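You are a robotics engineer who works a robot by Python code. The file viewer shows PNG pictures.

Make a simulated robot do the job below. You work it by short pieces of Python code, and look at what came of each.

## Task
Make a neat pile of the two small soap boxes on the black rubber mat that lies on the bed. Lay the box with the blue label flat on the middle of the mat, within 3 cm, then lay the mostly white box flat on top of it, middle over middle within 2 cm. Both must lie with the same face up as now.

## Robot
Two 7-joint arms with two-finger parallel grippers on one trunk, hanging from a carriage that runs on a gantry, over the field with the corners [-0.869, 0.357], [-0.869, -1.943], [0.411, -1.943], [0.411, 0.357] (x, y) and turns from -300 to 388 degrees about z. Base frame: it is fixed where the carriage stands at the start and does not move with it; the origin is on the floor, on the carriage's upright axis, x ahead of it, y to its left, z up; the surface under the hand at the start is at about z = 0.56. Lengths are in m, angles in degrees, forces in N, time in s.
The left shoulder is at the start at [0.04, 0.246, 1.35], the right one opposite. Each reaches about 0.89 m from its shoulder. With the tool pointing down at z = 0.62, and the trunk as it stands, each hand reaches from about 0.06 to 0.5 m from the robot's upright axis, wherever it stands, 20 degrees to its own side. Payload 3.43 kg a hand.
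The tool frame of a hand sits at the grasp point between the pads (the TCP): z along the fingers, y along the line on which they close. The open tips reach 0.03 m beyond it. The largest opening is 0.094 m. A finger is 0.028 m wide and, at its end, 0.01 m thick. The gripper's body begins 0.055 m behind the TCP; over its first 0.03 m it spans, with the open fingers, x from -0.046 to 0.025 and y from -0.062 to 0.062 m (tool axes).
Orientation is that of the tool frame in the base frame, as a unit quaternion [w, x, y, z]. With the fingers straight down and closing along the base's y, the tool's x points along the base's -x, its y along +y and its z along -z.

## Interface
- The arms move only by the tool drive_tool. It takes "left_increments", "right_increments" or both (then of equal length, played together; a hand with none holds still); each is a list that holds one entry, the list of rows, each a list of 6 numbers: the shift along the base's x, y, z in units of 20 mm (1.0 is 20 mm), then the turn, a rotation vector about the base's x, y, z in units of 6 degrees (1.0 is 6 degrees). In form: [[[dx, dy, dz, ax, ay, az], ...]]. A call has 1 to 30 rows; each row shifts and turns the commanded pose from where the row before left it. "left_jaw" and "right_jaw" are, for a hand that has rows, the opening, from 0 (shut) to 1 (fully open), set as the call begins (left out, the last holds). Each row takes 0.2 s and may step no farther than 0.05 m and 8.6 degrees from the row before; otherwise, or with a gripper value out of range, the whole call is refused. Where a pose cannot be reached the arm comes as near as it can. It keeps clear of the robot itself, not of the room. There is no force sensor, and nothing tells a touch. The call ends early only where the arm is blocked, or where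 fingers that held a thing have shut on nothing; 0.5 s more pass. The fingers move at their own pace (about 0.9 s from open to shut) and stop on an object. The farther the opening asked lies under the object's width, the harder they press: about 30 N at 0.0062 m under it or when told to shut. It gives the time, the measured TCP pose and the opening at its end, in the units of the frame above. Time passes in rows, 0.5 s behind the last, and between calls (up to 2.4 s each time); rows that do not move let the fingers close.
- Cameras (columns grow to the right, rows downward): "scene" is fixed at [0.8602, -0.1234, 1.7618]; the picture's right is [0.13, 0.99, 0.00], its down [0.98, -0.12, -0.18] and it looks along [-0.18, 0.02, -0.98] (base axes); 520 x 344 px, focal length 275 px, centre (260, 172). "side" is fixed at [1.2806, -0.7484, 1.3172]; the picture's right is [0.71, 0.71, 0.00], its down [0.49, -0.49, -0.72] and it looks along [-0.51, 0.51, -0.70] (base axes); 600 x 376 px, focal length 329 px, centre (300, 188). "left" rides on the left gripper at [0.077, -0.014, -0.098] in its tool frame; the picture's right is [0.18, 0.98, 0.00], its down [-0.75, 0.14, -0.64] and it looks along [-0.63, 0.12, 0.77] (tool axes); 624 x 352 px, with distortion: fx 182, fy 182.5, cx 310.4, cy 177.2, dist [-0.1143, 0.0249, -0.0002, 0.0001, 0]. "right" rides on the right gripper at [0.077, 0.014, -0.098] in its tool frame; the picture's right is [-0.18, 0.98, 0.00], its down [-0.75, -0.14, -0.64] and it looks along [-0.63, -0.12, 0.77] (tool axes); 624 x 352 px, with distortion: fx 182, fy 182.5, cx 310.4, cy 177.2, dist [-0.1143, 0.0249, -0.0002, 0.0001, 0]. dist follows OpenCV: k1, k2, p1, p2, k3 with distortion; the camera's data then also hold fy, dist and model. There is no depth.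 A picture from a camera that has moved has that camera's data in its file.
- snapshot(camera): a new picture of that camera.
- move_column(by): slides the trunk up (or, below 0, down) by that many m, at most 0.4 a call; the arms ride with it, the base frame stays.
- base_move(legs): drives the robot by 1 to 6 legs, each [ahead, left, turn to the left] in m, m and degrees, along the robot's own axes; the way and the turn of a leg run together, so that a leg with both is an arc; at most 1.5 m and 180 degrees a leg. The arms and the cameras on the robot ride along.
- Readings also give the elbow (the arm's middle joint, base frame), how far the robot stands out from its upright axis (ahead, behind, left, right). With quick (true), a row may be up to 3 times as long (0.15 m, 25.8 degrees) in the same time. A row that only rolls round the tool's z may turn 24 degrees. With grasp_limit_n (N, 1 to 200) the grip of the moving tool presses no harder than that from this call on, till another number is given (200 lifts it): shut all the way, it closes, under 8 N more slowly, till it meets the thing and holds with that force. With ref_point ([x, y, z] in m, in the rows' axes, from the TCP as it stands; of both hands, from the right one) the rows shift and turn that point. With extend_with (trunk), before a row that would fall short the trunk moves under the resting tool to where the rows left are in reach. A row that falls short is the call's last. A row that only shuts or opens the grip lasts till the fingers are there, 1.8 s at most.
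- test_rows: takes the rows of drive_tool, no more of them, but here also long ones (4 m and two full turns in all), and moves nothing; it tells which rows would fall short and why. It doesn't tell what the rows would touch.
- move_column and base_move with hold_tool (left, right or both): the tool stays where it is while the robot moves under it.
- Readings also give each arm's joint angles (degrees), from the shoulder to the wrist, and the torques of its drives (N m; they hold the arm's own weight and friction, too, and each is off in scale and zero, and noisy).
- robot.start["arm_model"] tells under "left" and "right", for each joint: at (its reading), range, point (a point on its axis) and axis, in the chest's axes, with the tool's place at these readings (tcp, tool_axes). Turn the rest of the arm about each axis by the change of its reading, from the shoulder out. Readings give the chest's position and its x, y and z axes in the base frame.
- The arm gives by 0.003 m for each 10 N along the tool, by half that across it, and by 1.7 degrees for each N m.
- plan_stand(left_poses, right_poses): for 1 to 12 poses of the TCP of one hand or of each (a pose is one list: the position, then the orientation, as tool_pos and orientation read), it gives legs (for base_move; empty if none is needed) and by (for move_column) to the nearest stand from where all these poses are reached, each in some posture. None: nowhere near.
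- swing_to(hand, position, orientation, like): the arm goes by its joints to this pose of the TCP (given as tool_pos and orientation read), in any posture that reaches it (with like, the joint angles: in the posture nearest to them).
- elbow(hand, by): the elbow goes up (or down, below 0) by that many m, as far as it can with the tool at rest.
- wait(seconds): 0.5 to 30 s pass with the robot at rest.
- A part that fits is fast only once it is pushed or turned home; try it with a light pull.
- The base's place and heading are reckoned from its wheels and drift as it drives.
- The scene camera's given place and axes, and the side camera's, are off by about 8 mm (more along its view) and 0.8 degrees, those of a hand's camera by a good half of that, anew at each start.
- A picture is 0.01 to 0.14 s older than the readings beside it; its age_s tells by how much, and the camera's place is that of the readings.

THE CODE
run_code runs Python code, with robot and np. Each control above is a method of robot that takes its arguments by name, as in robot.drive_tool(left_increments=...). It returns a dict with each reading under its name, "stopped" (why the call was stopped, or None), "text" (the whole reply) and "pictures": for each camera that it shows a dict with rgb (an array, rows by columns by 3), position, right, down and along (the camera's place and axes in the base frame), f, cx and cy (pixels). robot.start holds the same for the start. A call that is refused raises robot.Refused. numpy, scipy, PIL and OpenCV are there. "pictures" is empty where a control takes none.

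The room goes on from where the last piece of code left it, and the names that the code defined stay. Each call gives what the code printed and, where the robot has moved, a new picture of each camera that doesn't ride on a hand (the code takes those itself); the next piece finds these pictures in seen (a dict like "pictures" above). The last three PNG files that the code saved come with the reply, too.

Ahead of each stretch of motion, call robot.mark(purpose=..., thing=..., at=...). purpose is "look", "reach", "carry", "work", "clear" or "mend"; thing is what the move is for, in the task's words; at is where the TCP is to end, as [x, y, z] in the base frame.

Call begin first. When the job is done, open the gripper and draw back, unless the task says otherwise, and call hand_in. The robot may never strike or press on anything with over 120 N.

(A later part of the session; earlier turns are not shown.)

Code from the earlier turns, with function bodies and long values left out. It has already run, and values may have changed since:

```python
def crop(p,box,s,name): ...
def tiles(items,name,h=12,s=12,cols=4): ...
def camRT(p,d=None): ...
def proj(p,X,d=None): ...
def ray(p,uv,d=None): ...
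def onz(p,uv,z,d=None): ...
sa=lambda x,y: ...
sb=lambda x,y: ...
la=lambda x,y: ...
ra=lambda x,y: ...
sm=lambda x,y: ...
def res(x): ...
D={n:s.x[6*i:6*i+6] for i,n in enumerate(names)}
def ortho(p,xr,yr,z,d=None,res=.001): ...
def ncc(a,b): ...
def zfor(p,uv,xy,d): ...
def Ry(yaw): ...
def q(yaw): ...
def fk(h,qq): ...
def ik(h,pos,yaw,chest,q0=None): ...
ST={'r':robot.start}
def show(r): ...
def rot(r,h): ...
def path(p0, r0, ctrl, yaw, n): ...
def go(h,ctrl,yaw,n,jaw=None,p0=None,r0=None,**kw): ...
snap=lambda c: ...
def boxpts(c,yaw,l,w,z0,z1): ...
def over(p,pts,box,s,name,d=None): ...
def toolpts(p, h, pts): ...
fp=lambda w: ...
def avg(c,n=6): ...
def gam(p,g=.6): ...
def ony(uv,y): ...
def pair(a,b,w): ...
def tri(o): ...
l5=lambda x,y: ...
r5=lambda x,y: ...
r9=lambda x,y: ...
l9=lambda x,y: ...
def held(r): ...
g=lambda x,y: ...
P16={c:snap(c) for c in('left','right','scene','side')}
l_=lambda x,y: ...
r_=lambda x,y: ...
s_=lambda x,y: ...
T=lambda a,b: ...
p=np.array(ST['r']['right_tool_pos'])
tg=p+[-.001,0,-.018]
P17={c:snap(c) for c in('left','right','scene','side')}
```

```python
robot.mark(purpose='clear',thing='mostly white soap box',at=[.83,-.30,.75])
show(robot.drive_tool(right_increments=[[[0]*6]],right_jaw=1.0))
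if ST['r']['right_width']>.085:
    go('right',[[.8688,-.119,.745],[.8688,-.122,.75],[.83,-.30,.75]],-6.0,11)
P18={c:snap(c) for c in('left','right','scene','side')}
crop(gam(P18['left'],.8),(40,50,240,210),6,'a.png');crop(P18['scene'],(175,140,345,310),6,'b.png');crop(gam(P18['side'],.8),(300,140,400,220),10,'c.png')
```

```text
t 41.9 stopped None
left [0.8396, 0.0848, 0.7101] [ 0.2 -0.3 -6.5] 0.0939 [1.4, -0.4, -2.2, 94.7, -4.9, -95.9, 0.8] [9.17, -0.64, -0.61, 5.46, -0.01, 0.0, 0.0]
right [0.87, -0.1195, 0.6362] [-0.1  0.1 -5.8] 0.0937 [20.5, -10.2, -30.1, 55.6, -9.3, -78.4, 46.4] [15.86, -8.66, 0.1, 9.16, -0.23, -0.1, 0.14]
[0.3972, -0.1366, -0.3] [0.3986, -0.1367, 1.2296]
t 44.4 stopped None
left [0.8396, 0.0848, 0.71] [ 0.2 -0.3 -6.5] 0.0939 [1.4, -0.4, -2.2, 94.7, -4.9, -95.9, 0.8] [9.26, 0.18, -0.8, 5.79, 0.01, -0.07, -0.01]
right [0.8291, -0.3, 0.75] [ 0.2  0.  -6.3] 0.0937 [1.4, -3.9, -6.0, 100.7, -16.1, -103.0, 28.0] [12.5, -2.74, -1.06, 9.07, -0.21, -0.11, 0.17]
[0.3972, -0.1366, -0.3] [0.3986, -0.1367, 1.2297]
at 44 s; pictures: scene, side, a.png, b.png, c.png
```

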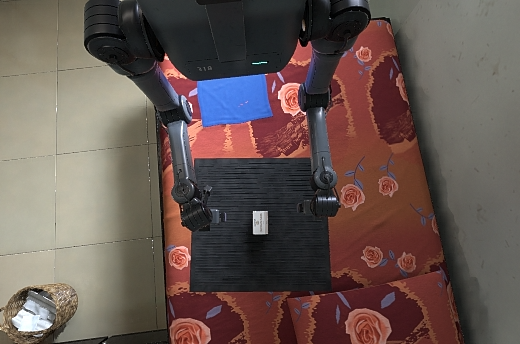

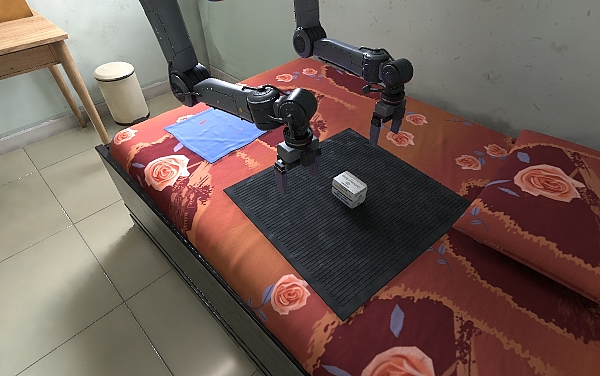

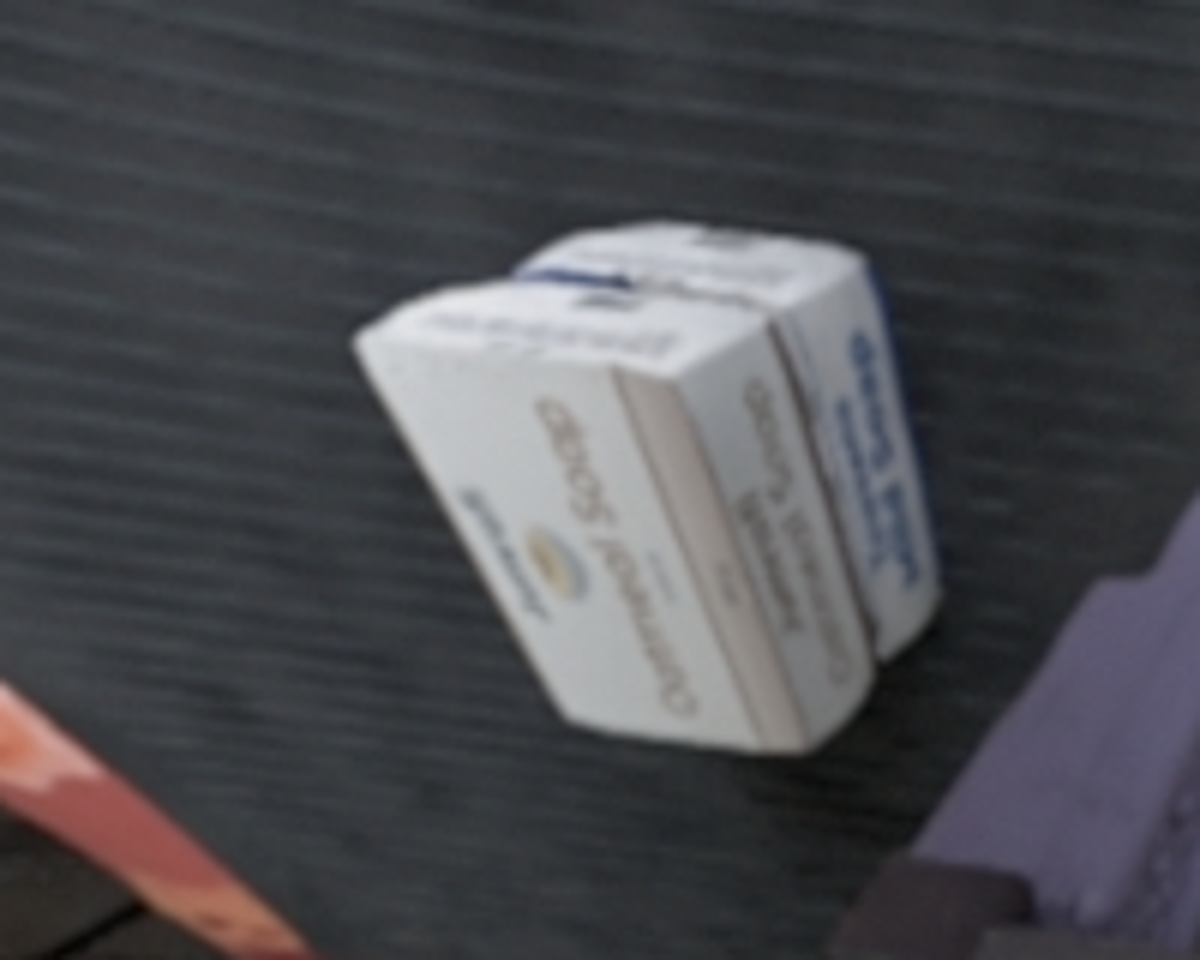

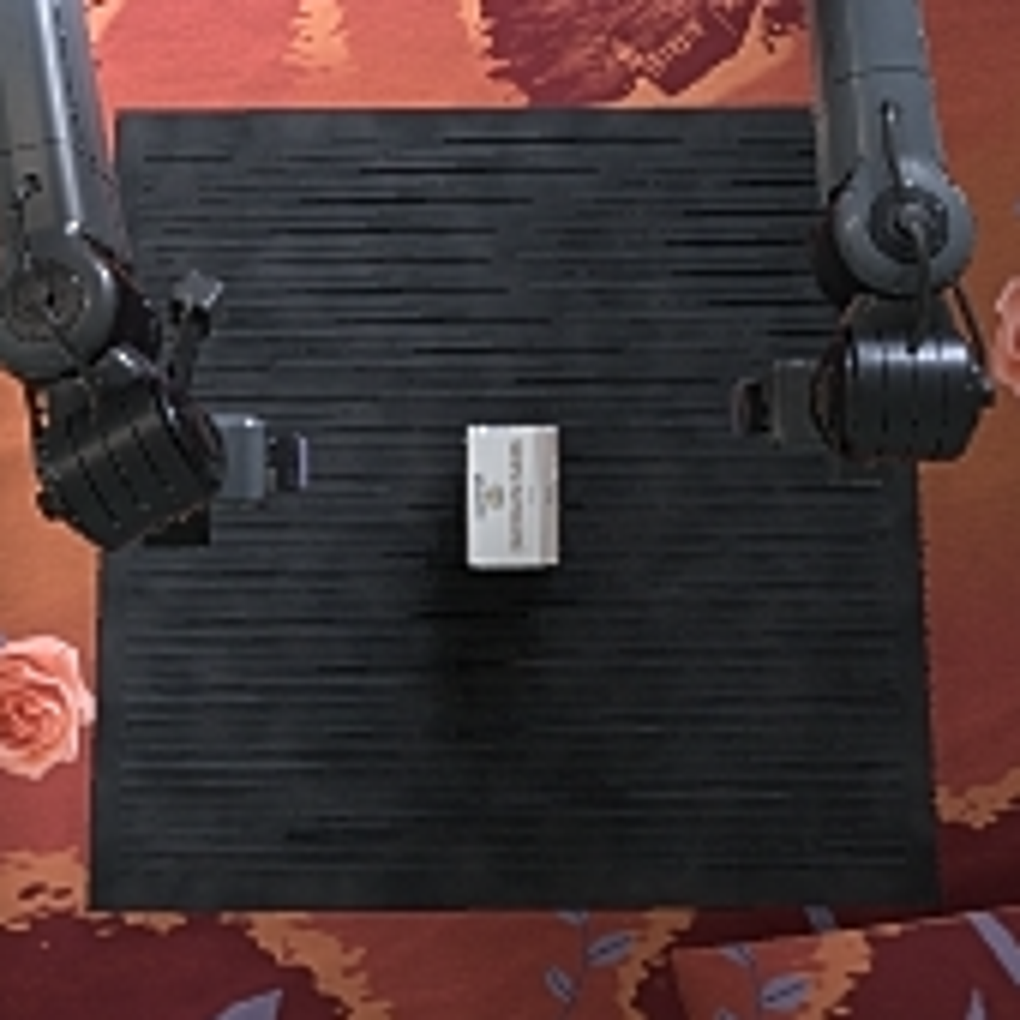

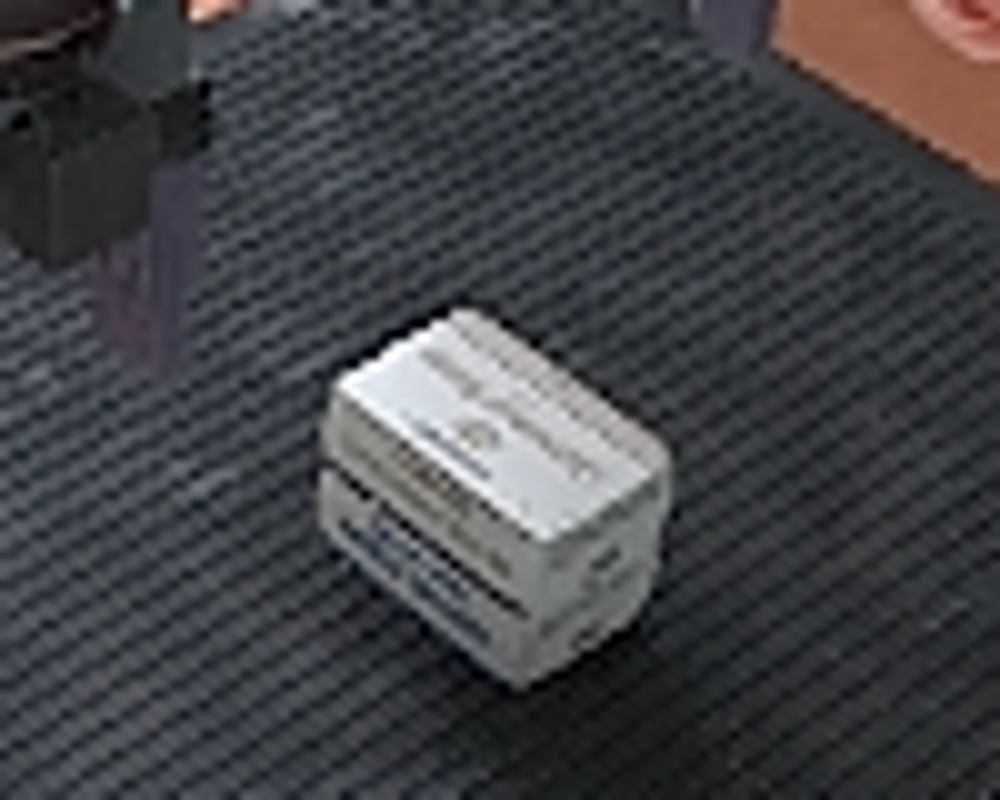

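Request:
hand_in()

```text
Handed in.
```

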